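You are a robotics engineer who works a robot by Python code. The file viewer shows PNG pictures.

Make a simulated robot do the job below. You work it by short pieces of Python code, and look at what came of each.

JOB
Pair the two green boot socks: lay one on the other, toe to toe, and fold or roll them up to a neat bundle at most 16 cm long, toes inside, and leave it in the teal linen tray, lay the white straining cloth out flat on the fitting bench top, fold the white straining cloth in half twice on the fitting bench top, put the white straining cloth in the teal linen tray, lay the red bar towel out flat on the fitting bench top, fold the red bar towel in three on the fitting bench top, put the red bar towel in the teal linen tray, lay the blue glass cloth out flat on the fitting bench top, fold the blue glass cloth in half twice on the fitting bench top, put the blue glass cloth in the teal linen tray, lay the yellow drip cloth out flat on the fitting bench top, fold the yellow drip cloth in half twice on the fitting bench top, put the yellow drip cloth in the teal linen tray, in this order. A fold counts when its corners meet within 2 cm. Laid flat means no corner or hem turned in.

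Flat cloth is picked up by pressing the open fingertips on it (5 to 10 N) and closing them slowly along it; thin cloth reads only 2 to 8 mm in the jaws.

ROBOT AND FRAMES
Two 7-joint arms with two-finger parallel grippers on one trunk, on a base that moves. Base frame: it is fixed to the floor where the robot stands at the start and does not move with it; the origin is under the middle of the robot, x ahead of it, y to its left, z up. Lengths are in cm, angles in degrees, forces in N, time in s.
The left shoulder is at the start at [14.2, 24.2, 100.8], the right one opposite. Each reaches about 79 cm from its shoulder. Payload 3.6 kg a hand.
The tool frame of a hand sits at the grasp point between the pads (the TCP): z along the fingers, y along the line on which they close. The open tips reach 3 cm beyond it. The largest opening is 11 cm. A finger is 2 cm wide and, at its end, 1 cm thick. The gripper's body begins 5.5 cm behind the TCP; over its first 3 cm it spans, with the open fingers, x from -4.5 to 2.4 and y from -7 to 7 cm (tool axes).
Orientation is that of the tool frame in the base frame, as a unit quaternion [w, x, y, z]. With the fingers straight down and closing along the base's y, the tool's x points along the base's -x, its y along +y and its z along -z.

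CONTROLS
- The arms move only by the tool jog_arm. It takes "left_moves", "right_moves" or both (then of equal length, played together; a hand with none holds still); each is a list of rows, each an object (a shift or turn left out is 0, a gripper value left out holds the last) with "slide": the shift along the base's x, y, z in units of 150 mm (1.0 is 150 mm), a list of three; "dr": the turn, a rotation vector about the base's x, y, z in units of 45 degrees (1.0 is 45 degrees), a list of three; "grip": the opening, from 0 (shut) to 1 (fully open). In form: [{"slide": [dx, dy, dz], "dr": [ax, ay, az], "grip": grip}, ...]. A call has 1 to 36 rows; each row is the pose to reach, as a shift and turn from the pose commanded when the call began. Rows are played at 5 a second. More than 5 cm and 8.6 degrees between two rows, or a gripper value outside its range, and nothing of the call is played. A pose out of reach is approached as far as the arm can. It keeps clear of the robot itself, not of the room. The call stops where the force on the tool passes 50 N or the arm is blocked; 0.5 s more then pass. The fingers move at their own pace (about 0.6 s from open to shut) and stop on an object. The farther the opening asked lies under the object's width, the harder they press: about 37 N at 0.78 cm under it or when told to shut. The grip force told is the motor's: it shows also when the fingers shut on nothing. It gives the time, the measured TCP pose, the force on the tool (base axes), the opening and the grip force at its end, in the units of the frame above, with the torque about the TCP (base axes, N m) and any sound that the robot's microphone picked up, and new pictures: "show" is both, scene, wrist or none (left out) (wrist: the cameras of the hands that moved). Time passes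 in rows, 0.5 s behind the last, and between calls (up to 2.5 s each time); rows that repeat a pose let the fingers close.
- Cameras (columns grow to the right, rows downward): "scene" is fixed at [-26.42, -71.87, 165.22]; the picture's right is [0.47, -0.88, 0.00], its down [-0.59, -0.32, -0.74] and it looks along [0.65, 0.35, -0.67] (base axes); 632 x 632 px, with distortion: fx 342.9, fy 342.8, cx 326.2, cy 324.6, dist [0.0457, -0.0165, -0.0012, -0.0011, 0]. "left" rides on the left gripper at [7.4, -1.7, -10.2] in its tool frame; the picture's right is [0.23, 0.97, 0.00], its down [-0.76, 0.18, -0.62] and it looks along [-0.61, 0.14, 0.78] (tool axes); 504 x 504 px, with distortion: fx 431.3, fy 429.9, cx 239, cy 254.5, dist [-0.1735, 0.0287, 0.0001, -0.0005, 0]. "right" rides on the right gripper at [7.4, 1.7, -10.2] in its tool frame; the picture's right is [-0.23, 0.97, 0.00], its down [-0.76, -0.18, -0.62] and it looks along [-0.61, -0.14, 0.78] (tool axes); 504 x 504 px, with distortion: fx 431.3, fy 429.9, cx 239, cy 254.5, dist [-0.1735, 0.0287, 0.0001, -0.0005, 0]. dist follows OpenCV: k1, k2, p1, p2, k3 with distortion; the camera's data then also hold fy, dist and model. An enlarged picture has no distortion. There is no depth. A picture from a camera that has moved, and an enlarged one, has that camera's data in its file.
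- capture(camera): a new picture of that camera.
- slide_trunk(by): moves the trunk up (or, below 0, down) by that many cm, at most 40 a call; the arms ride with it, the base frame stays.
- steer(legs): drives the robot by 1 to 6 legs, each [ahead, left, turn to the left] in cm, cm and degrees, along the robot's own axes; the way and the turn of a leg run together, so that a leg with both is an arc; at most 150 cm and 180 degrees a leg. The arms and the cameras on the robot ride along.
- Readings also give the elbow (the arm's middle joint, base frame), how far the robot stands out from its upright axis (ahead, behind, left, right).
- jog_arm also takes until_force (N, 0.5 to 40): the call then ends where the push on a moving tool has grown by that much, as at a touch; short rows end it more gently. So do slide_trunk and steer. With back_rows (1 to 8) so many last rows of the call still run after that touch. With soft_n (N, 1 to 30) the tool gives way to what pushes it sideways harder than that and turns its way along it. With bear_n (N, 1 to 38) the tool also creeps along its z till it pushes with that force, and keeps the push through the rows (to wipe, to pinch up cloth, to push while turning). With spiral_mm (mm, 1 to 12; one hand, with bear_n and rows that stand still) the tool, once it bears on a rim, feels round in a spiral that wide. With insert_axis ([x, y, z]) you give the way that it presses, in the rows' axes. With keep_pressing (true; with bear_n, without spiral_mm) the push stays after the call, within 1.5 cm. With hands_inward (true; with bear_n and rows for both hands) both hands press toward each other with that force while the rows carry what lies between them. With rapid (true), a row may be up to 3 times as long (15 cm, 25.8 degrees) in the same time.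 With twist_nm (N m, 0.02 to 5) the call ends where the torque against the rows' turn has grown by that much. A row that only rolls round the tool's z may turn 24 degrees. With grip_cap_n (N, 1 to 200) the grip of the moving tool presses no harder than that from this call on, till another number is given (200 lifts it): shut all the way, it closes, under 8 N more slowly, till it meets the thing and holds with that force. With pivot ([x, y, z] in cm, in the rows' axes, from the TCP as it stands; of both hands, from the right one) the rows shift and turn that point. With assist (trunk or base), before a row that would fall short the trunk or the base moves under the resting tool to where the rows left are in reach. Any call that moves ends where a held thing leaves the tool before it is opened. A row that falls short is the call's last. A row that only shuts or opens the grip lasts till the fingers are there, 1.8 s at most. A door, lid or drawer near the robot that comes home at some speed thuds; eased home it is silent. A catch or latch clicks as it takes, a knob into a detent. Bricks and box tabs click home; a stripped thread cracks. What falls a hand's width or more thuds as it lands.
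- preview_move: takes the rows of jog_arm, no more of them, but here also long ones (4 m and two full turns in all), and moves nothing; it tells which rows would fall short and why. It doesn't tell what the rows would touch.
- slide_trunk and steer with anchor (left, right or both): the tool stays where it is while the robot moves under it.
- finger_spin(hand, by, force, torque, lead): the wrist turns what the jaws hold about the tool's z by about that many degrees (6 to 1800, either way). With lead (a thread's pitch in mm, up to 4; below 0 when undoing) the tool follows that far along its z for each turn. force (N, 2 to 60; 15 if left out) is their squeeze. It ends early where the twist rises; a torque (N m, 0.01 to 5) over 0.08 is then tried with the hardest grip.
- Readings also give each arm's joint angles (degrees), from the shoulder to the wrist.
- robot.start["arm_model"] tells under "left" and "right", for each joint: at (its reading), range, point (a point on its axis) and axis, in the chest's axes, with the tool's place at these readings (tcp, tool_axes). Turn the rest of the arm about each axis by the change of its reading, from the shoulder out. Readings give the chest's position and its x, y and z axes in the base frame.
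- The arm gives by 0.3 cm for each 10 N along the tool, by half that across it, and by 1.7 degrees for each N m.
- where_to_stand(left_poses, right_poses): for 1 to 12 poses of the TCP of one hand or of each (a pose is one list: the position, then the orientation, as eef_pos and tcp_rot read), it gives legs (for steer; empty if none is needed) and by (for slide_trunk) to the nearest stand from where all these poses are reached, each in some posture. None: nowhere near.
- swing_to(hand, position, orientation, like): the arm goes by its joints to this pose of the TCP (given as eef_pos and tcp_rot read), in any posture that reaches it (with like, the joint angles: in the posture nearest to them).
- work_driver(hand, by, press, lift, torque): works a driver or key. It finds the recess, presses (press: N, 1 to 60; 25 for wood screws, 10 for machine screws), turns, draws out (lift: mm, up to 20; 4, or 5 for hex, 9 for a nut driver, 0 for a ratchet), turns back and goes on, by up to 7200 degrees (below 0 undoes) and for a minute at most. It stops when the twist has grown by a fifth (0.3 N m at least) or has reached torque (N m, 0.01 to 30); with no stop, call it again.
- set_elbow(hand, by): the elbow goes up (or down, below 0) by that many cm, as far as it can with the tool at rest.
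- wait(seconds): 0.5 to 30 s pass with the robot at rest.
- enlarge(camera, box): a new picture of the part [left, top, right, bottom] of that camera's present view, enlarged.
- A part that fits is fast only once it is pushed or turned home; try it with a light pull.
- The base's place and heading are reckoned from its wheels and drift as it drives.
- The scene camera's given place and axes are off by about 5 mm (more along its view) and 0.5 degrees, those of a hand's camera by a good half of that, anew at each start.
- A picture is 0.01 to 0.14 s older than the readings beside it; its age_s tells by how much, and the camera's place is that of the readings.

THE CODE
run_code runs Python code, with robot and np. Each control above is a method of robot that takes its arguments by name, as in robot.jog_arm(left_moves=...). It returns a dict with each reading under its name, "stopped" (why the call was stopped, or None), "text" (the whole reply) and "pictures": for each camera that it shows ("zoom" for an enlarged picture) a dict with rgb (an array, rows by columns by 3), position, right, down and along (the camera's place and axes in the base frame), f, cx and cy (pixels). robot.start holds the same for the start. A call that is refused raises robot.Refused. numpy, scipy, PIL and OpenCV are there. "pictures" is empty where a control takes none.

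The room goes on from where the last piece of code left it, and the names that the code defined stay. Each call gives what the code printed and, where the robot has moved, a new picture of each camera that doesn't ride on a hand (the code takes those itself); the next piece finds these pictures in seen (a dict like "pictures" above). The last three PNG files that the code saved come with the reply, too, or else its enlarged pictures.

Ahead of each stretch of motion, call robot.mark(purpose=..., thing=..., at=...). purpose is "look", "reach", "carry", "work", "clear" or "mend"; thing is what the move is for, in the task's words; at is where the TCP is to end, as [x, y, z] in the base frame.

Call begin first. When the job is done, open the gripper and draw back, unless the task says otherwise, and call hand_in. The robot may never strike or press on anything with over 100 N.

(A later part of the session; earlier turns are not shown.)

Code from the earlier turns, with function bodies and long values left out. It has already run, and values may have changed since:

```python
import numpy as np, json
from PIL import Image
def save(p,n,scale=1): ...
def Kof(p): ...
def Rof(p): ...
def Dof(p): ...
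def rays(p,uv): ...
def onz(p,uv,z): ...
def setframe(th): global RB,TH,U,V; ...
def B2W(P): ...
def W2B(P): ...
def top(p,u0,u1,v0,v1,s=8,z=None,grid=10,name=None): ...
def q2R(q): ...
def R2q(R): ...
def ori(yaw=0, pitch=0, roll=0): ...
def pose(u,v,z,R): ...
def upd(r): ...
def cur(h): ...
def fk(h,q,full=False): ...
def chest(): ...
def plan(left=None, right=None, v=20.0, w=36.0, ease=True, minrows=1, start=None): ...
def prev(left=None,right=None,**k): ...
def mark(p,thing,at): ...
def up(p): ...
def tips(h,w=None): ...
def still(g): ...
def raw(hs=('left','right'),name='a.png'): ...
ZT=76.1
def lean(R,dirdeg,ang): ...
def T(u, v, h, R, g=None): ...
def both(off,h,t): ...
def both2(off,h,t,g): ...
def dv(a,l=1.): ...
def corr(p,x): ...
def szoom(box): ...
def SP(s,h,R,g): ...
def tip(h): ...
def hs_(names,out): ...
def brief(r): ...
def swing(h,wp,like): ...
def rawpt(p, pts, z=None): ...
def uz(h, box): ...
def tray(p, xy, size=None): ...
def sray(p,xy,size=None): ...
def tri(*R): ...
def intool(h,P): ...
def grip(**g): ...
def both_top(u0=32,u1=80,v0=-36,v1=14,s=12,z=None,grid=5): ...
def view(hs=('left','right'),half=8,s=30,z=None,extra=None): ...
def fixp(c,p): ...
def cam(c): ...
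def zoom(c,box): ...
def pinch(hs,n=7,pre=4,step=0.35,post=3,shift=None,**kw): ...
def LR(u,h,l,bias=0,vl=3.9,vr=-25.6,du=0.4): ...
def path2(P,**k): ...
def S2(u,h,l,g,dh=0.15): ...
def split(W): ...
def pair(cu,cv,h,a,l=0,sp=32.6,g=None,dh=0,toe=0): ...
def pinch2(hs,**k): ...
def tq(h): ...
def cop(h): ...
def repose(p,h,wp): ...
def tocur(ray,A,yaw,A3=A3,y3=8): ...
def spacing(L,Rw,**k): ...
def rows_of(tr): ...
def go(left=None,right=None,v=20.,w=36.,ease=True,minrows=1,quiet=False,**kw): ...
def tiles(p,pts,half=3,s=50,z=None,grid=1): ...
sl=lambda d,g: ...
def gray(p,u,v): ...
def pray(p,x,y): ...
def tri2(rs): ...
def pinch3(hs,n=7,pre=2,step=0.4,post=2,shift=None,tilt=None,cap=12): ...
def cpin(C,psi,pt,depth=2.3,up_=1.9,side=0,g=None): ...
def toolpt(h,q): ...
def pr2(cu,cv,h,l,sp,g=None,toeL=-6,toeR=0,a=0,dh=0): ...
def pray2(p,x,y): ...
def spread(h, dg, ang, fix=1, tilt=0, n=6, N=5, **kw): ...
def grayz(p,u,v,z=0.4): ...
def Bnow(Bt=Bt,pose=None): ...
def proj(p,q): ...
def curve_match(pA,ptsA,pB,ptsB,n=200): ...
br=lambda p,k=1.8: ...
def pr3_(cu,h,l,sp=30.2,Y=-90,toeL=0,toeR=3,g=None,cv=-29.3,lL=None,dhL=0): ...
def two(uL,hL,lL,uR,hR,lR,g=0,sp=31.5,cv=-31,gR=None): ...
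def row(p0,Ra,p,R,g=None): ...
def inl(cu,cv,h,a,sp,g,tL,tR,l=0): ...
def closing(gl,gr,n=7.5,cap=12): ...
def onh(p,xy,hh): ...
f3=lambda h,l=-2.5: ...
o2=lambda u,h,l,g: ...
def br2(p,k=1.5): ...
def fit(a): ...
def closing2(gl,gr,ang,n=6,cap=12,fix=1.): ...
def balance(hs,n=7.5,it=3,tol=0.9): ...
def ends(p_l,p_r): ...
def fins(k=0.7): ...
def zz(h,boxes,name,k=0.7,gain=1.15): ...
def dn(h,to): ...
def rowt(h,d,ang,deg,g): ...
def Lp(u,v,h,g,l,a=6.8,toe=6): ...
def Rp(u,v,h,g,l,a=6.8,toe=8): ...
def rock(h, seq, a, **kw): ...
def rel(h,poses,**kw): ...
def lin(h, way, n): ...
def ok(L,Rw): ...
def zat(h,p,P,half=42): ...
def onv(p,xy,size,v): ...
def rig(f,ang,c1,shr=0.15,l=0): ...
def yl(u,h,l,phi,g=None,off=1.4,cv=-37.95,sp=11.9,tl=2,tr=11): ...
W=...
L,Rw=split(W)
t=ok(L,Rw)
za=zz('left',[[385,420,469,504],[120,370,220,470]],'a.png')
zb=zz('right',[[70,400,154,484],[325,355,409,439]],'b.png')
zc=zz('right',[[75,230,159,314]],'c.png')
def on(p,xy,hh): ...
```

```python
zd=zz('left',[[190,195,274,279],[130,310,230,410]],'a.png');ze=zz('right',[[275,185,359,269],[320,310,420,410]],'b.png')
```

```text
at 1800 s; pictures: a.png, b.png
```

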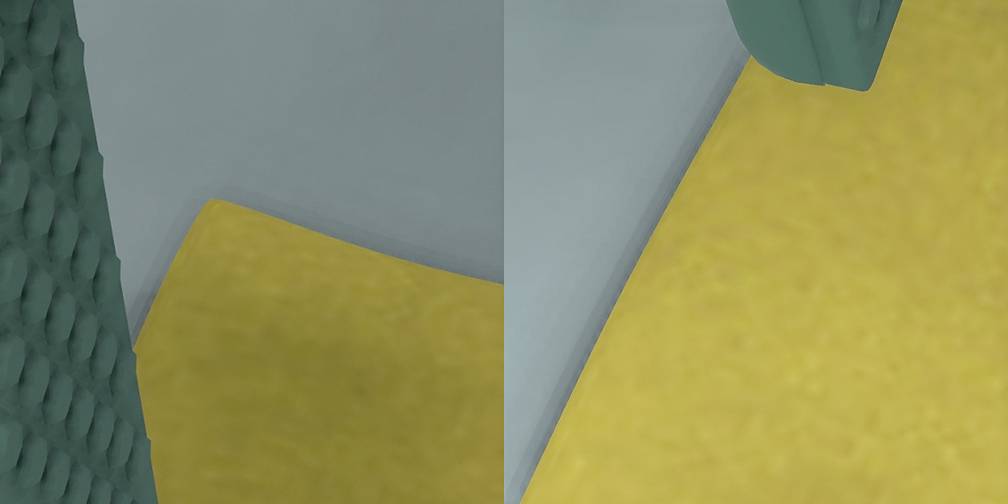

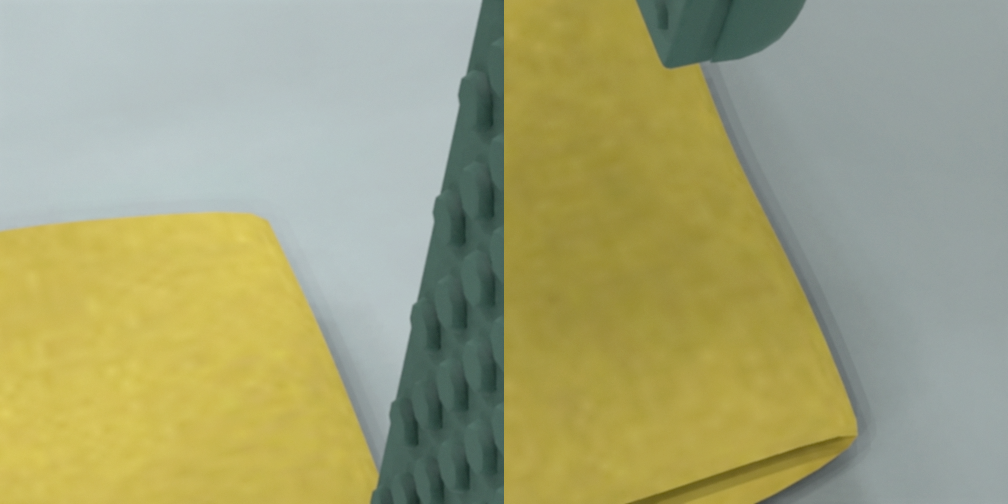

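```python
print('centre end',tri(tray(zd[0],(213,199)),tray(ze[1],(857-504,435))))
print('free end',tri(tray(za[1],(593-504,199)),tray(ze[0],(268,219))))
# crease line between: intersect the two silhouettes
for xy in [(150,310),(136,340)]:print('L sees',on(zd[0],xy,0.5))
for xy in [(749-504,60),(640-504,260),(523-504,500)]:print('L sees',on(zd[1],xy,0.4))
for xy in [(702-504,70),(770-504,220),(835-504,360)]:print('R sees',on(ze[1],xy,0.5))
```

```text
centre end (array([ 69.19, -44.9 ,   0.63]), [0.08, 0.08])
free end (array([ 69.96, -30.59,   0.68]), [0.13, 0.13])
L sees [ 69.32 -43.01   0.5 ]
L sees [ 69.33 -42.51   0.5 ]
L sees [ 69.67 -36.5    0.4 ]
L sees [ 69.88 -33.61   0.4 ]
L sees [ 69.95 -30.71   0.4 ]
R sees [ 69.57 -39.96   0.5 ]
R sees [ 69.51 -42.15   0.5 ]
R sees [ 69.48 -43.97   0.5 ]
at 1800 s; pictures: none, as the robot has not moved
```

```python
L=[Lp(67.5,-31.9,5,4.6,-1,a=0,toe=6),Lp(68.85,-31.9,1.9,4.5,-3.5,a=0,toe=6)]
Rw=[Rp(67.5,-43.6,5,4.6,-1,a=0,toe=8),Rp(68.85,-43.5,1.9,4.5,-3.5,a=0,toe=8)]
t=ok(L,Rw);print(t[:300])
if 'every' in t:
    mark('reach','yellow drip cloth',(L[-1][0]+Rw[-1][0])/2)
    r=go(L,Rw,v=10,w=25)
    ps=view(half=7,s=36)
```

```text
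every row is in reach
l tip=[ 68.81 -31.52   2.29] F=[ 0.8  0.3 -0.5] w=4.54 gf=0 q=[88, 7, -100, 56, 117, -84, -17] elb=[ 47. -10. 110.]
r tip=[ 68.93 -43.38   1.9 ] F=[1.  0.  0.3] w=4.53 gf=0 q=[87, 17, -98, 64, 115, -82, -19] elb=[ 47. -65. 109.]
t=1802.7 stopped=None chest=[ 18.5 -35.5 116.9] []
at 1803 s; pictures: scene, t.png, a.png, b.png
```

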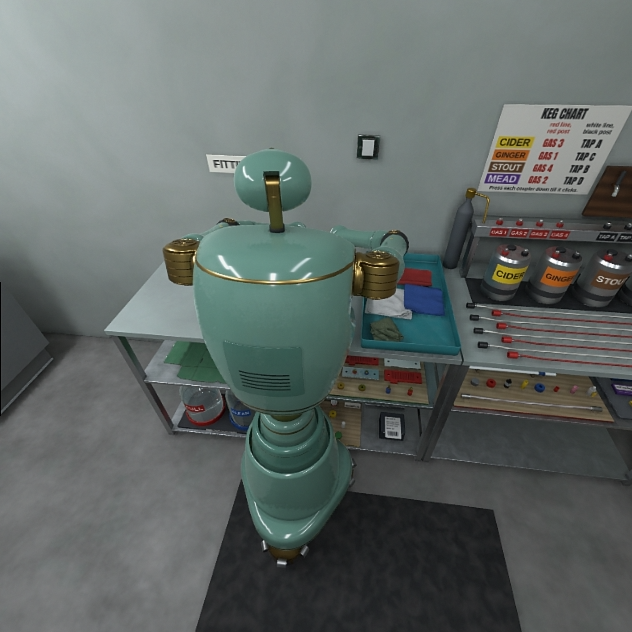

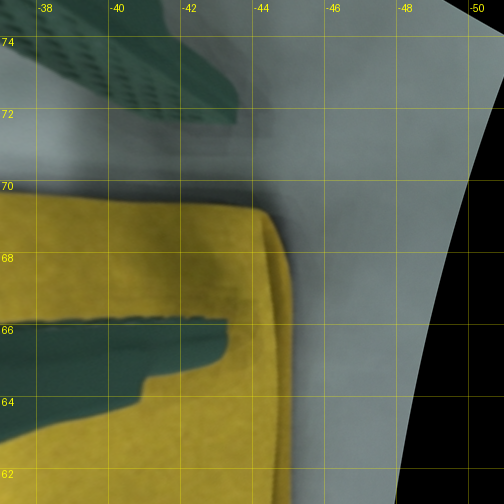

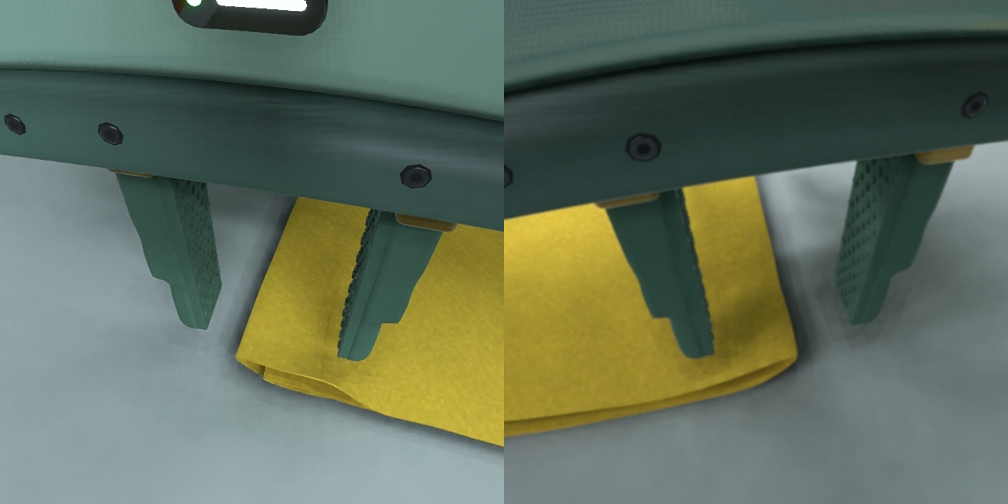

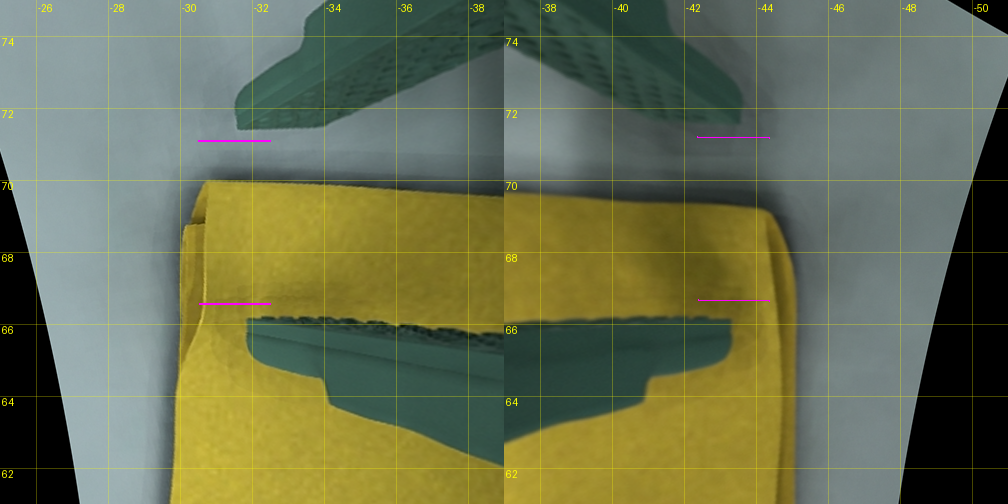

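```python
L=[Lp(68.85,-32.1,1.1,4.5,-3.5,a=0,toe=6)];Rw=[Rp(68.85,-43.45,1.1,4.5,-3.5,a=0,toe=8)]
mv={'left_moves':rel('left',lin('left',L,[2])),'right_moves':rel('right',lin('right',Rw,[2]))}
for k in mv: mv[k]+= [mv[k][-1]]*5
r=upd(robot.jog_arm(**mv,bear_n=3.5));brief(r);print(cop('left'),cop('right'))
def prof(name='a.png',box=(190,270,370,450)):
    z=uz('left',[170,260,370,460]);z2=uz('right',[170,255,370,455])
    Image.fromarray(np.clip((np.hstack([up(z),up(z2)])/255)**0.7*1.15*255,0,255).astype(np.uint8)).save(name);return z,z2
zp=prof()
```

```text
l tip=[ 68.94 -32.34   0.24] F=[0.6 0.4 0.9] w=4.54 gf=0 q=[86, 4, -100, 52, 115, -82, -20] elb=[ 47. -11. 108.]
r tip=[ 68.76 -43.27   0.23] F=[-0.8  0.1  1. ] w=4.53 gf=0 q=[85, 16, -98, 62, 113, -81, -20] elb=[ 47. -65. 108.]
t=1804.5 stopped=None chest=[ 18.5 -35.5 116.9] ['left_mean force: [0.05, 0.06, 0.24]', 'right_mean force: [-0.08, 0.27, -0.09]']
(-4.44, 1.0) (-2.98, 0.9)
at 1805 s; pictures: scene, a.png
```

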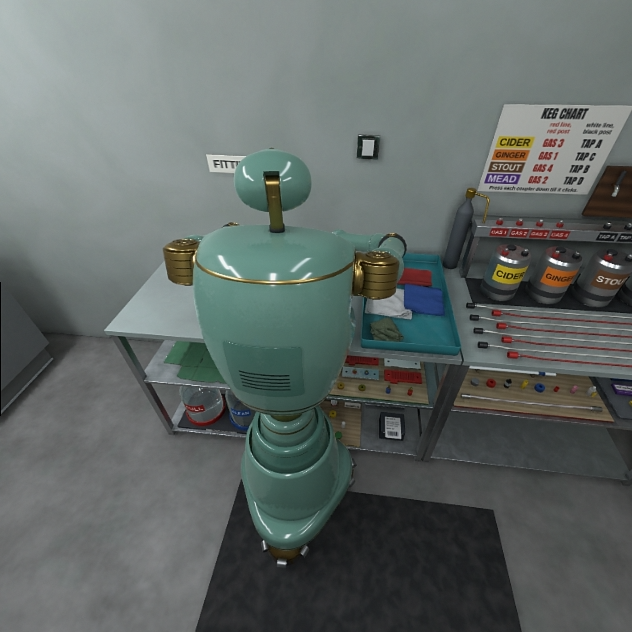

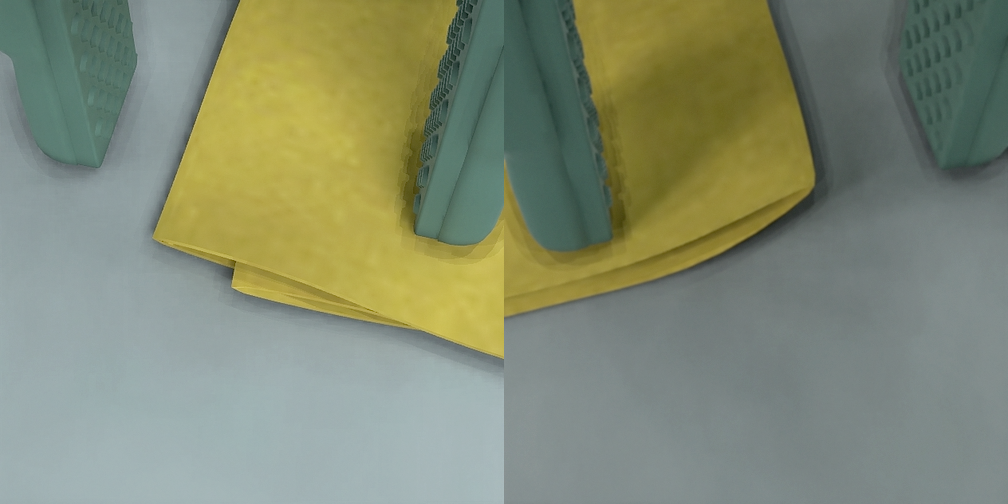

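```python
ps=view(half=6,s=42)
print(on(zp[0],(154,238),0.3),on(zp[0],(154,238),0.6),on(zp[0],(233,288),0.3),on(zp[1],(814-504,185),0.6))
print([W2B(t).round(2) for t in tips('right')],[W2B(t).round(2) for t in tips('left')])
```

```text
[ 69.95 -30.37   0.3 ] [ 69.91 -30.21   0.6 ] [ 68.76 -29.96   0.3 ] [ 69.28 -44.63   0.6 ]
[array([ 71.03, -42.28,  76.33]), array([ 71.01, -44.27,  76.06]), array([ 66.51, -42.28,  76.61]), array([ 66.49, -44.26,  76.34])] [array([ 66.68, -33.32,  76.59]), array([ 66.67, -31.34,  76.38]), array([ 71.21, -33.34,  76.3 ]), array([ 71.2 , -31.35,  76.1 ])]
at 1805 s; pictures: t.png, a.png, b.png
```

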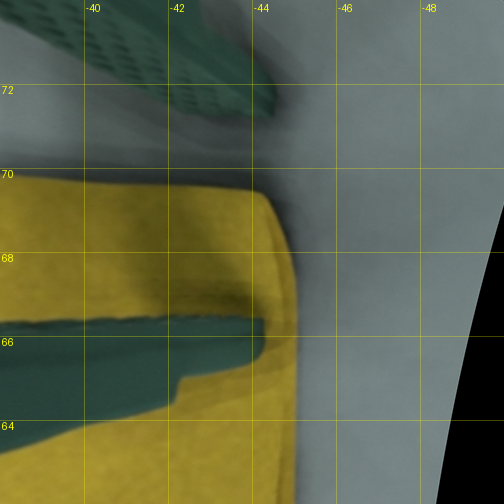

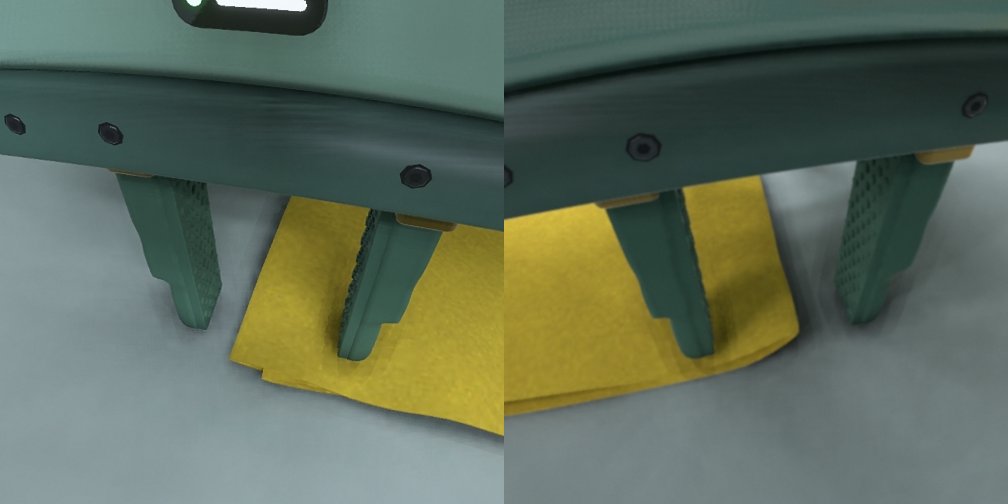

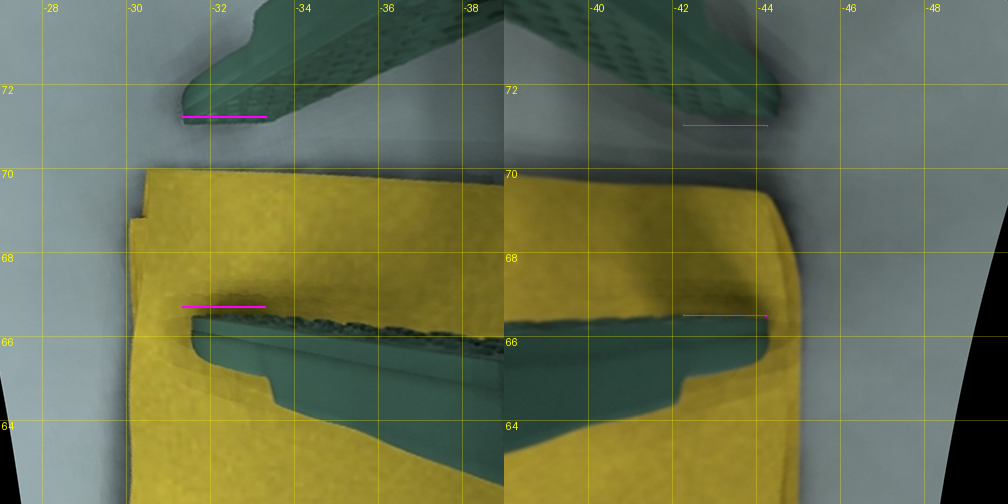

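```python
mark('work','yellow drip cloth',W2B(cur('right')[0]))
r=rock('right',[(0,4.5),(0,4.0),(0,3.5),(0,3.0),(0,2.55),(0,2.55),(4,2.55),(8,2.55),(12,2.55),(16,2.55),(20,2.55),(24,2.55)],0,bear_n=3.5)
zp=prof();pl=cam('left');pr=cam('right')
Image.fromarray(np.hstack([up(pl),up(pr)])).save('b.png')
```

```text
l tip=[ 68.99 -32.44   0.22] F=[-0.4  0.5  1.3] w=4.50 gf=0 q=[86, 4, -100, 52, 115, -82, -20] elb=[ 47. -11. 108.]
r tip=[ 67.84 -43.33   0.89] F=[0.2 1.  5.2] w=2.53 gf=0 q=[85, 27, -104, 92, 73, -67, 6] elb=[ 45. -71. 109.]
t=1807.4 stopped=None chest=[ 18.5 -35.5 116.9] []
at 1807 s; pictures: scene, a.png, b.png
```

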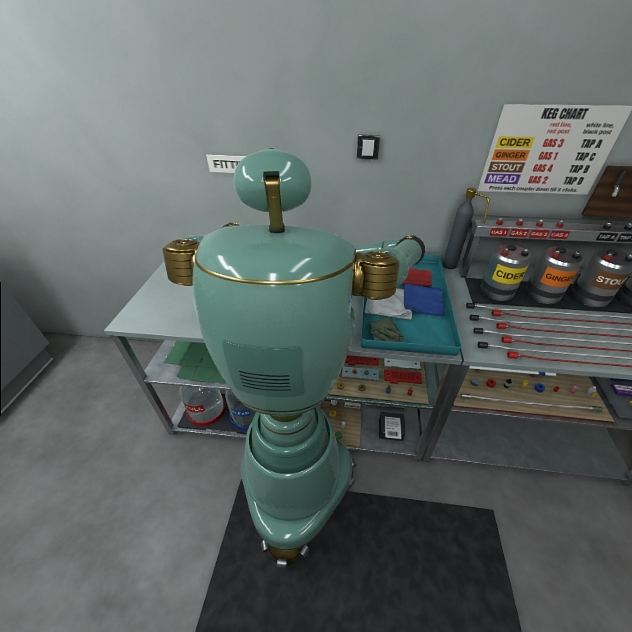

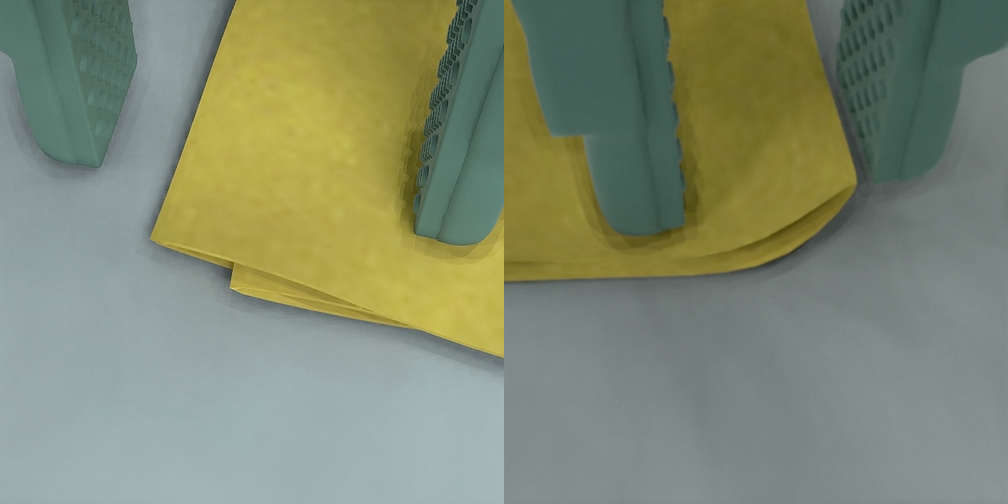

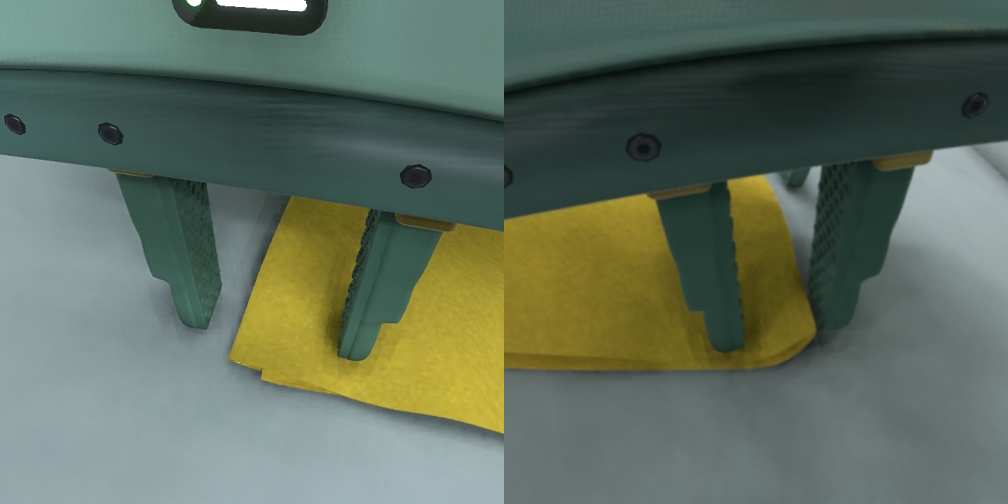

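```python
for v in(-44.5,-44.7,-44.9):print((onv(zp[1],(855-504,185),504,v)-[0,0,ZT]).round(2))
print([(W2B(t)-[0,0,ZT]).round(2) for t in tips('right')])
zq=zz('right',[[270,270,354,354],[250,160,350,260]],'a.png',k=0.6,gain=1.2)
```

```text
[ 68.89 -44.5    1.1 ]
[ 68.71 -44.7    1.36]
[ 68.53 -44.9    1.62]
[array([ 68.98, -42.34,   1.46]), array([ 69.07, -44.32,   1.21]), array([ 66.61, -42.34,   0.58]), array([ 66.7 , -44.33,   0.33])]
at 1807 s; pictures: a.png
```

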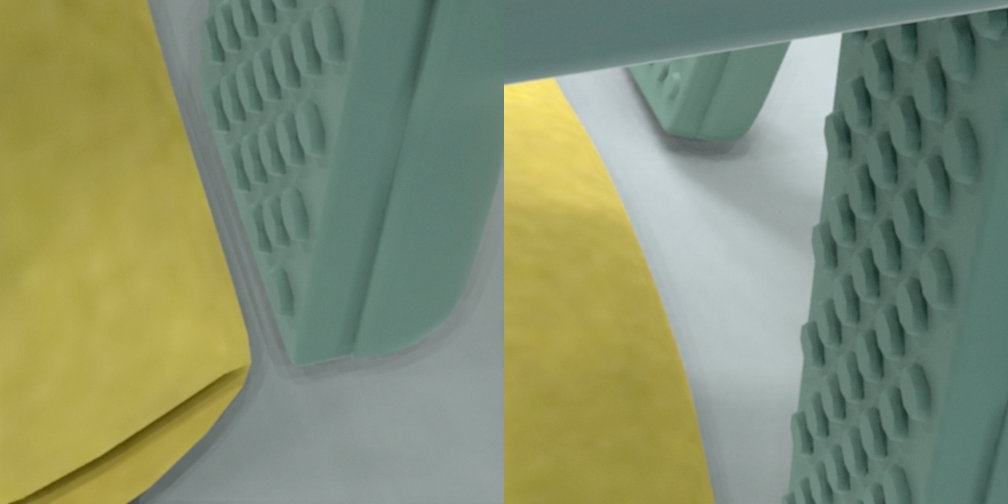

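```python
r=rock('right',[(-4,2.55),(-8,2.55),(-12,2.55),(-15,2.55)],0,bear_n=4.5)
zp=prof()
print([(W2B(t)-[0,0,ZT]).round(2) for t in tips('right')])
```

```text
l tip=[ 69.03 -32.43   0.23] F=[-0.7 -0.1  0.8] w=4.52 gf=0 q=[86, 4, -100, 52, 115, -82, -20] elb=[ 47. -11. 108.]
r tip=[ 67.92 -43.42   0.41] F=[ 0.5 -0.1  2.8] w=2.55 gf=0 q=[86, 22, -101, 78, 99, -72, -10] elb=[ 46. -69. 109.]
t=1808.7 stopped=None chest=[ 18.5 -35.5 116.9] []
[array([ 69.18, -42.44,   0.66]), array([ 69.19, -44.42,   0.39]), array([ 66.64, -42.42,   0.43]), array([ 66.65, -44.4 ,   0.16])]
at 1809 s; pictures: scene, a.png
```

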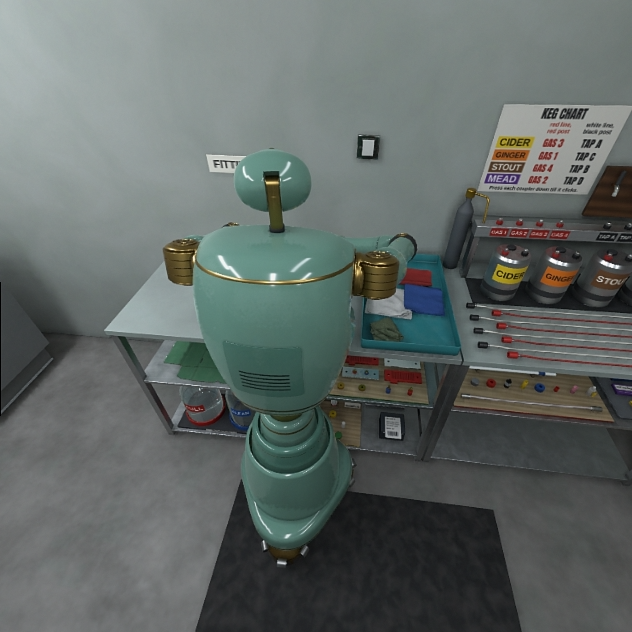

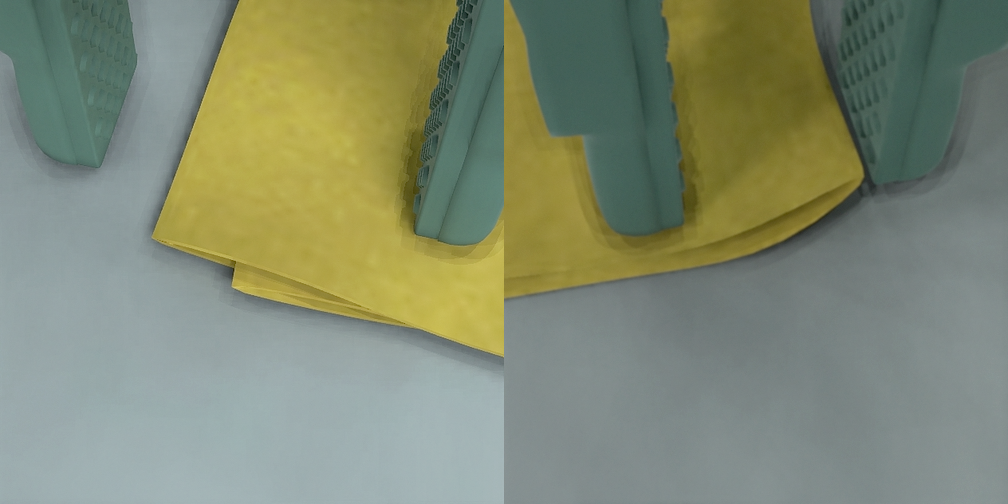

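```python
for v in(-44.3,-44.5,-44.7,-44.9):print((onv(zp[1],(863-504,177),504,v)-[0,0,ZT]).round(2))
print(tri(tray(zq[0],(250,362)),tray(zp[1],(863-504,177))))
zq2=zz('right',[[270,270,354,354],[250,160,350,260]],'a.png',k=0.6,gain=1.2)
```

```text
[ 69.02 -44.3    0.35]
[ 68.92 -44.5    0.63]
[ 68.81 -44.7    0.92]
[ 68.7  -44.9    1.21]
(array([ 68.54, -45.03,   1.63]), [0.14, 0.14])
at 1809 s; pictures: a.png
```

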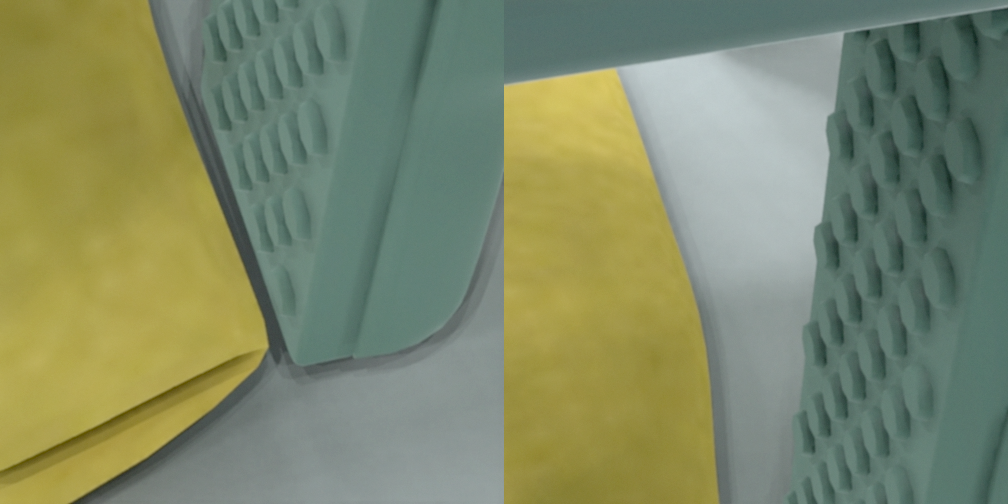

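```python
r=rock('right',[(4,2.55),(8,2.55),(12,2.55),(16,2.15),(18,2.15),(18,1.75),(18,1.75)],0,bear_n=3.5)
zp=prof()
print([(W2B(t)-[0,0,ZT]).round(2) for t in tips('right')])
```

```text
l tip=[ 69.02 -32.44   0.22] F=[-0.5  0.1  2.1] w=4.52 gf=0 q=[86, 4, -100, 52, 115, -82, -20] elb=[ 47. -11. 108.]
r tip=[ 67.43 -43.41   0.93] F=[ 1.2 -1.   4.8] w=1.64 gf=0 q=[84, 28, -104, 95, 67, -68, 10] elb=[ 45. -71. 108.]
t=1810.5 stopped=None chest=[ 18.5 -35.5 116.9] []
[array([ 68.13, -42.42,   1.38]), array([ 68.24, -44.4 ,   1.13]), array([ 66.62, -42.43,   0.72]), array([ 66.74, -44.41,   0.47])]
at 1811 s; pictures: scene, a.png
```

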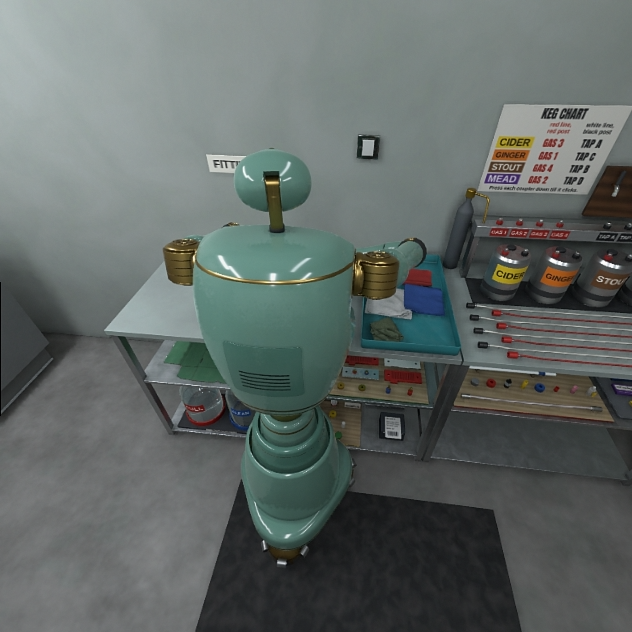

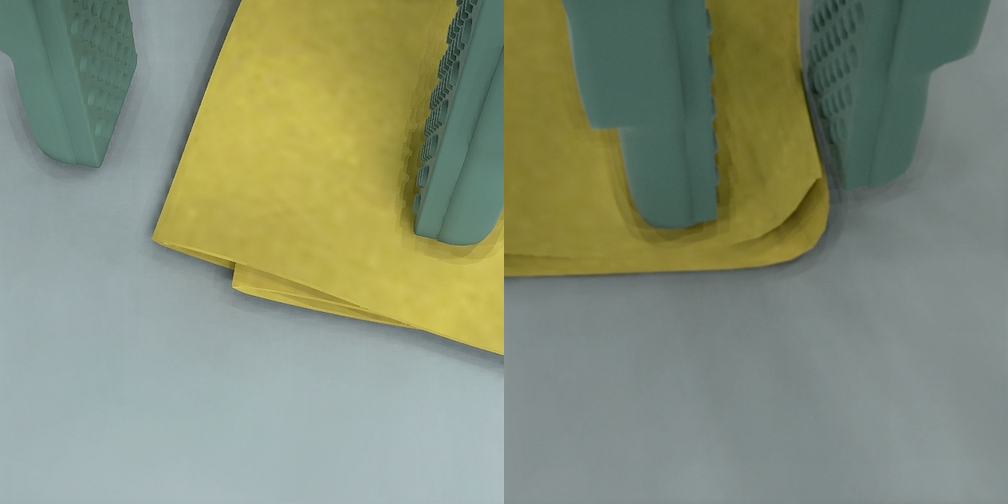

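```python
r=rock('right',[(-4,1.35),(-8,1.35),(-11,1.35)],0,bear_n=3.5)
zp=prof()
print([(W2B(t)-[0,0,ZT]).round(2) for t in tips('right')])
```

```text
l tip=[ 69.04 -32.44   0.22] F=[-0.4  0.1  2.4] w=4.51 gf=0 q=[86, 4, -100, 52, 115, -82, -20] elb=[ 47. -11. 108.]
r tip=[ 67.27 -43.18   0.64] F=[2.  0.4 3.3] w=1.33 gf=0 q=[86, 25, -103, 87, 86, -69, -2] elb=[ 46. -70. 109.]
t=1811.6 stopped=None chest=[ 18.5 -35.5 116.9] []
[array([ 67.89, -42.19,   0.92]), array([ 67.95, -44.17,   0.65]), array([ 66.59, -42.19,   0.63]), array([ 66.65, -44.17,   0.36])]
at 1812 s; pictures: scene, a.png
```

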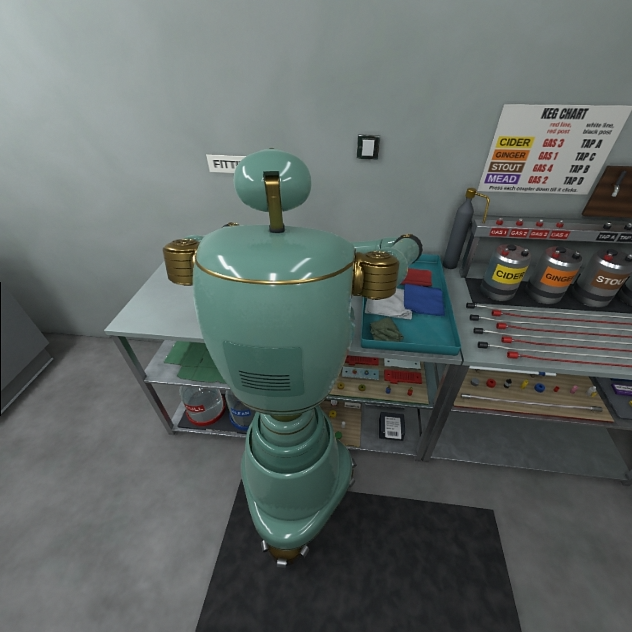

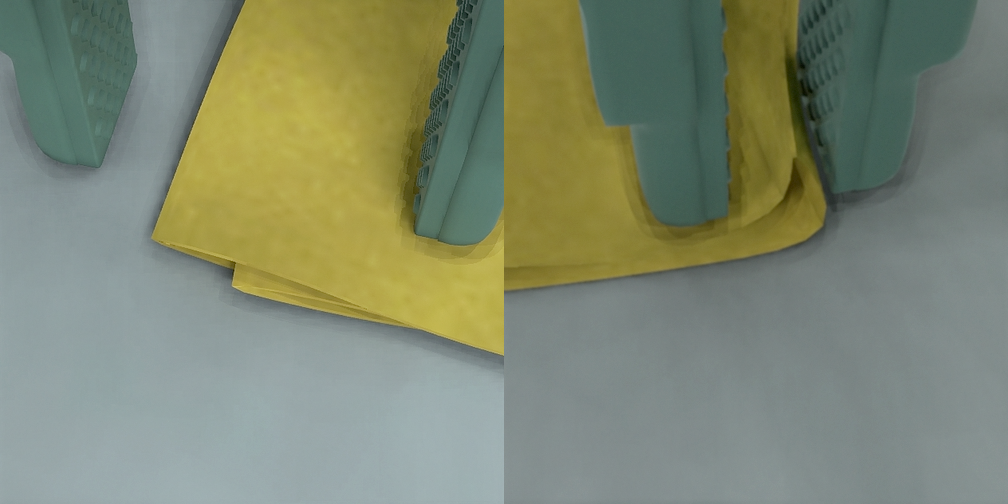

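```python
r=rock('right',[(-3,1.02),(-7,1.02),(-10,0.70),(-13,0.70),(-13,0.37),(-13,0.37)],0,bear_n=3.5)
zp=prof()
print([(W2B(t)-[0,0,ZT]).round(2) for t in tips('right')])
pl=cam('left');pr=cam('right')
Image.fromarray(np.hstack([up(pl),up(pr)])).save('b.png')
```

```text
l tip=[ 69.02 -32.43   0.22] F=[ 0.5 -0.1  0.8] w=4.52 gf=0 q=[86, 4, -100, 52, 115, -82, -20] elb=[ 47. -11. 108.]
r tip=[ 66.89 -43.27   0.35] F=[0.  0.  3.7] w=0.46 gf=4 q=[85, 20, -100, 73, 107, -77, -14] elb=[ 46. -67. 109.]
t=1813.3 stopped=None chest=[ 18.5 -35.5 116.9] []
[array([ 67.13, -42.28,   0.48]), array([ 67.11, -44.26,   0.21]), array([ 66.67, -42.28,   0.49]), array([ 66.65, -44.26,   0.21])]
at 1813 s; pictures: scene, a.png, b.png
```

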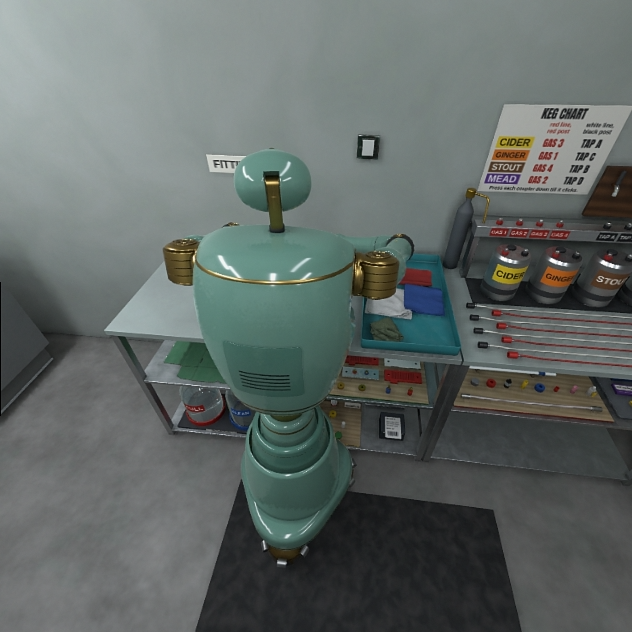

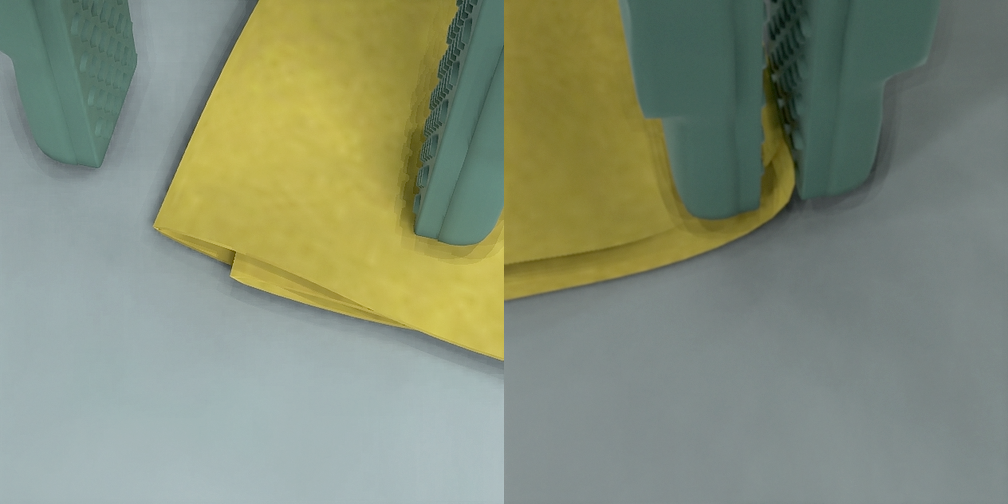

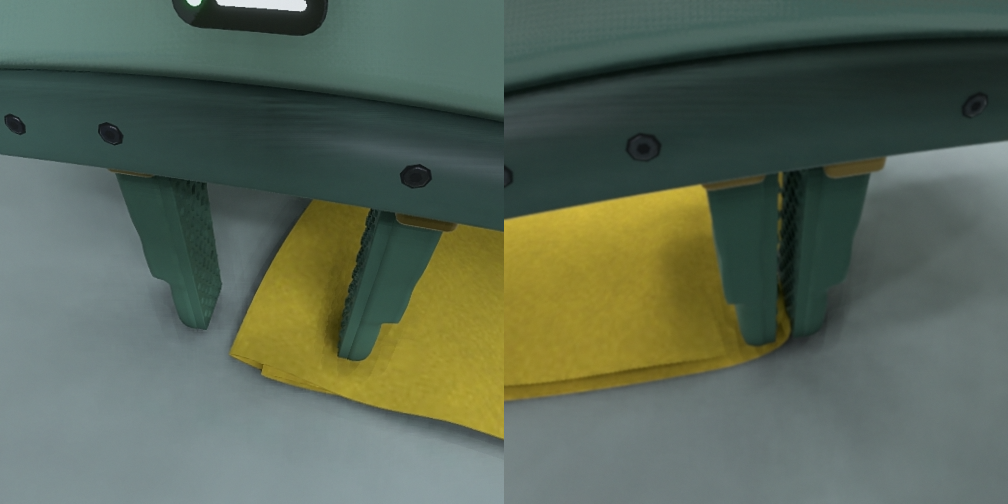

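```python
mark('work','yellow drip cloth',W2B(cur('left')[0]))
r=rock('left',[(0,4.5),(0,4.0),(0,3.5),(0,3.0),(2,3.0),(6,3.0),(10,3.0),(14,2.65),(18,2.65),(22,2.65),(25,2.65)],0,bear_n=3.5)
zp=prof()
print([(W2B(t)-[0,0,ZT]).round(2) for t in tips('left')])
```

```text
l tip=[ 68.02 -32.22   1.13] F=[0.2 0.1 5.8] w=2.61 gf=0 q=[89, 15, -109, 86, 75, -67, 13] elb=[ 47.  -5. 110.]
r tip=[ 66.87 -43.26   0.35] F=[ 1.  -0.4  2.5] w=0.46 gf=4 q=[85, 20, -100, 73, 107, -77, -14] elb=[ 46. -67. 109.]
t=1816.1 stopped=None chest=[ 18.4 -35.3 117. ] []
[array([ 66.77, -33.23,   0.75]), array([ 66.83, -31.24,   0.55]), array([ 69.2, -33.2,   1.7]), array([ 69.26, -31.22,   1.51])]
at 1816 s; pictures: scene, a.png
```

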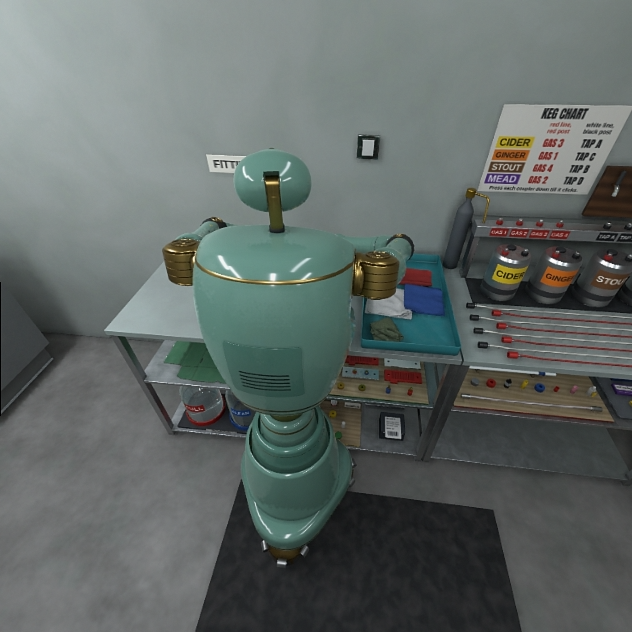

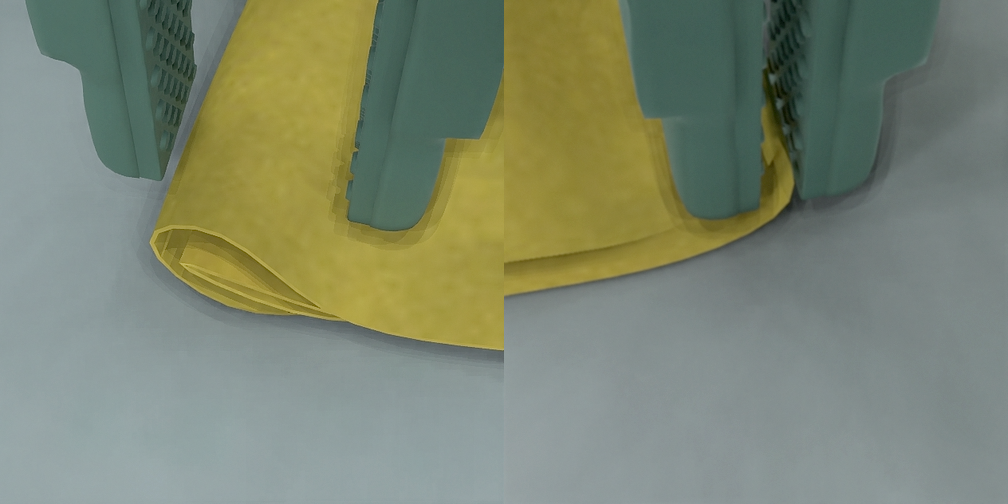

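```python
r=rock('left',[(2,2.25),(3,2.25),(3,1.85),(1,1.85)],0,bear_n=3.5)
zp=prof()
print([(W2B(t)-[0,0,ZT]).round(2) for t in tips('left')])
```

```text
l tip=[ 67.63 -32.36   1.02] F=[0.6 1.7 4.9] w=1.84 gf=0 q=[89, 16, -110, 88, 72, -68, 16] elb=[ 46.  -5. 110.]
r tip=[ 66.88 -43.27   0.35] F=[-0.1  0.   3.8] w=0.46 gf=4 q=[85, 20, -100, 73, 107, -77, -14] elb=[ 46. -67. 109.]
t=1817.4 stopped=None chest=[ 18.5 -35.3 117. ] []
[array([ 66.75, -33.36,   0.75]), array([ 66.82, -31.37,   0.56]), array([ 68.44, -33.35,   1.48]), array([ 68.52, -31.36,   1.28])]
at 1818 s; pictures: scene, a.png
```

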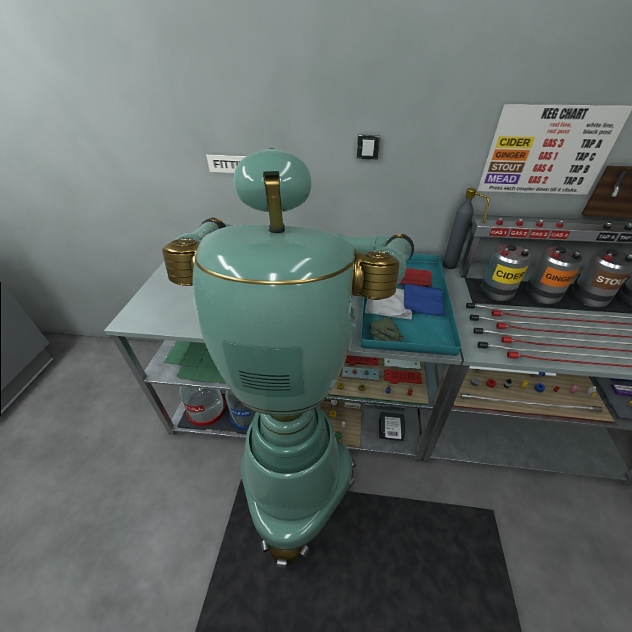

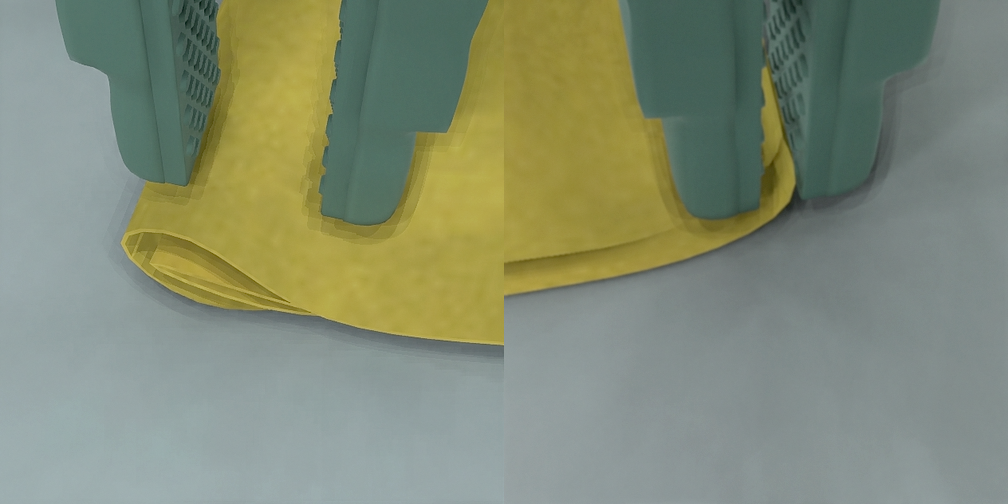

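```python
mark('mend','yellow drip cloth',W2B(cur('left')[0]))
r=rock('left',[(0,2.6),(0,3.3),(-3,3.8),(-9,3.8),(-15,3.8),(-21,3.8),(-26,3.8),(-27,3.4),(-27,3.05),(-27,3.05)],0,bear_n=3.5)
zp=prof()
print([(W2B(t)-[0,0,ZT]).round(2) for t in tips('left')])
```

```text
l tip=[ 68.27 -32.38   0.12] F=[ 1.8 -0.1  2.7] w=3.06 gf=1 q=[85, 5, -100, 53, 115, -83, -18] elb=[ 47. -11. 108.]
r tip=[ 66.88 -43.28   0.34] F=[0.2 0.1 3.1] w=0.46 gf=3 q=[85, 20, -100, 73, 107, -77, -14] elb=[ 46. -67. 109.]
t=1819.7 stopped=None chest=[ 18.5 -35.3 117. ] []
[array([ 66.76, -33.38,   0.34]), array([ 66.74, -31.39,   0.14]), array([ 69.81, -33.37,   0.09]), array([ 69.79, -31.38,  -0.11])]
at 1820 s; pictures: scene, a.png
```

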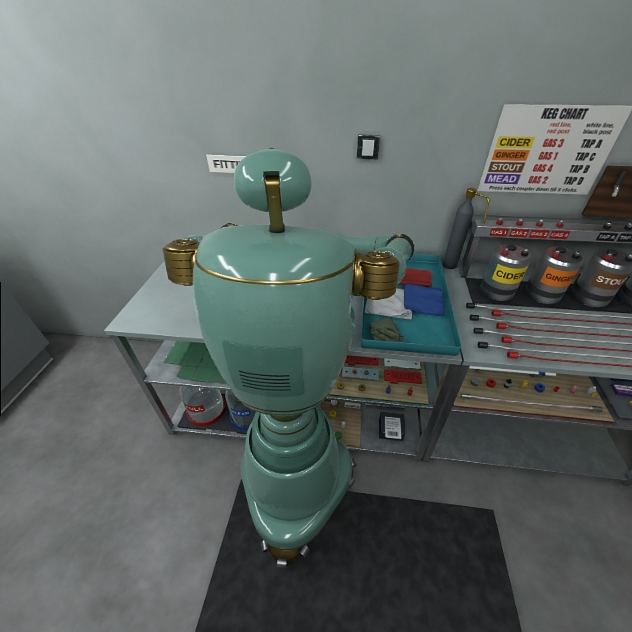

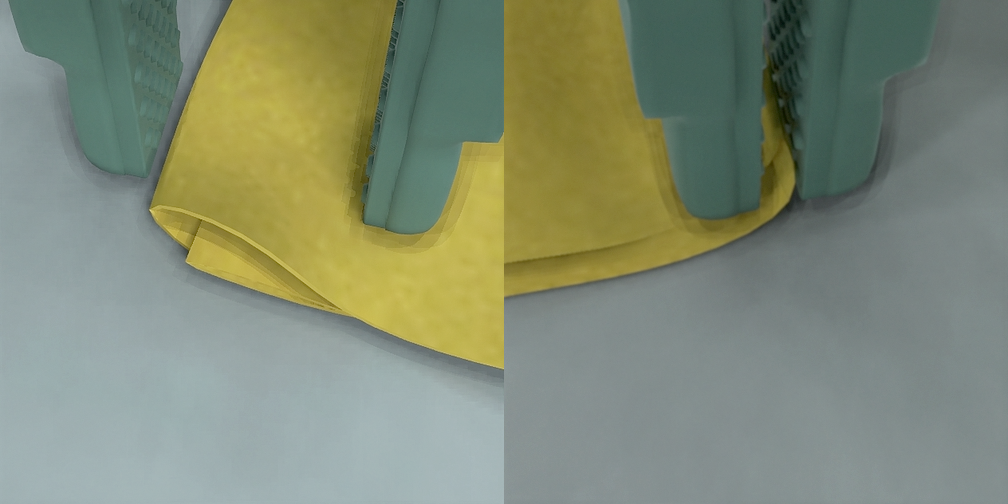

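```python
for v in(-30.2,-30.5):print((onv(zp[0],(152,209),504,v)-[0,0,ZT]).round(2))
r=rock('left',[(1,2.7),(3,2.7),(5,2.35),(8,2.35),(10,2.35)],0,bear_n=3.5)
zp=prof()
print([(W2B(t)-[0,0,ZT]).round(2) for t in tips('left')])
```

```text
[ 69.26 -30.2    1.13]
[ 69.33 -30.5    0.6 ]
l tip=[ 67.82 -32.22   0.53] F=[ 0.6 -0.8  3.3] w=2.27 gf=0 q=[87, 11, -104, 70, 101, -74, -7] elb=[ 47.  -8. 109.]
r tip=[ 66.88 -43.27   0.34] F=[-0.2  0.8  4.5] w=0.46 gf=4 q=[85, 20, -100, 73, 107, -77, -14] elb=[ 46. -67. 109.]
t=1821.1 stopped=None chest=[ 18.5 -35.3 117. ] []
[array([ 66.69, -33.23,   0.53]), array([ 66.7 , -31.24,   0.32]), array([ 68.95, -33.21,   0.74]), array([ 68.96, -31.22,   0.53])]
at 1821 s; pictures: scene, a.png
```

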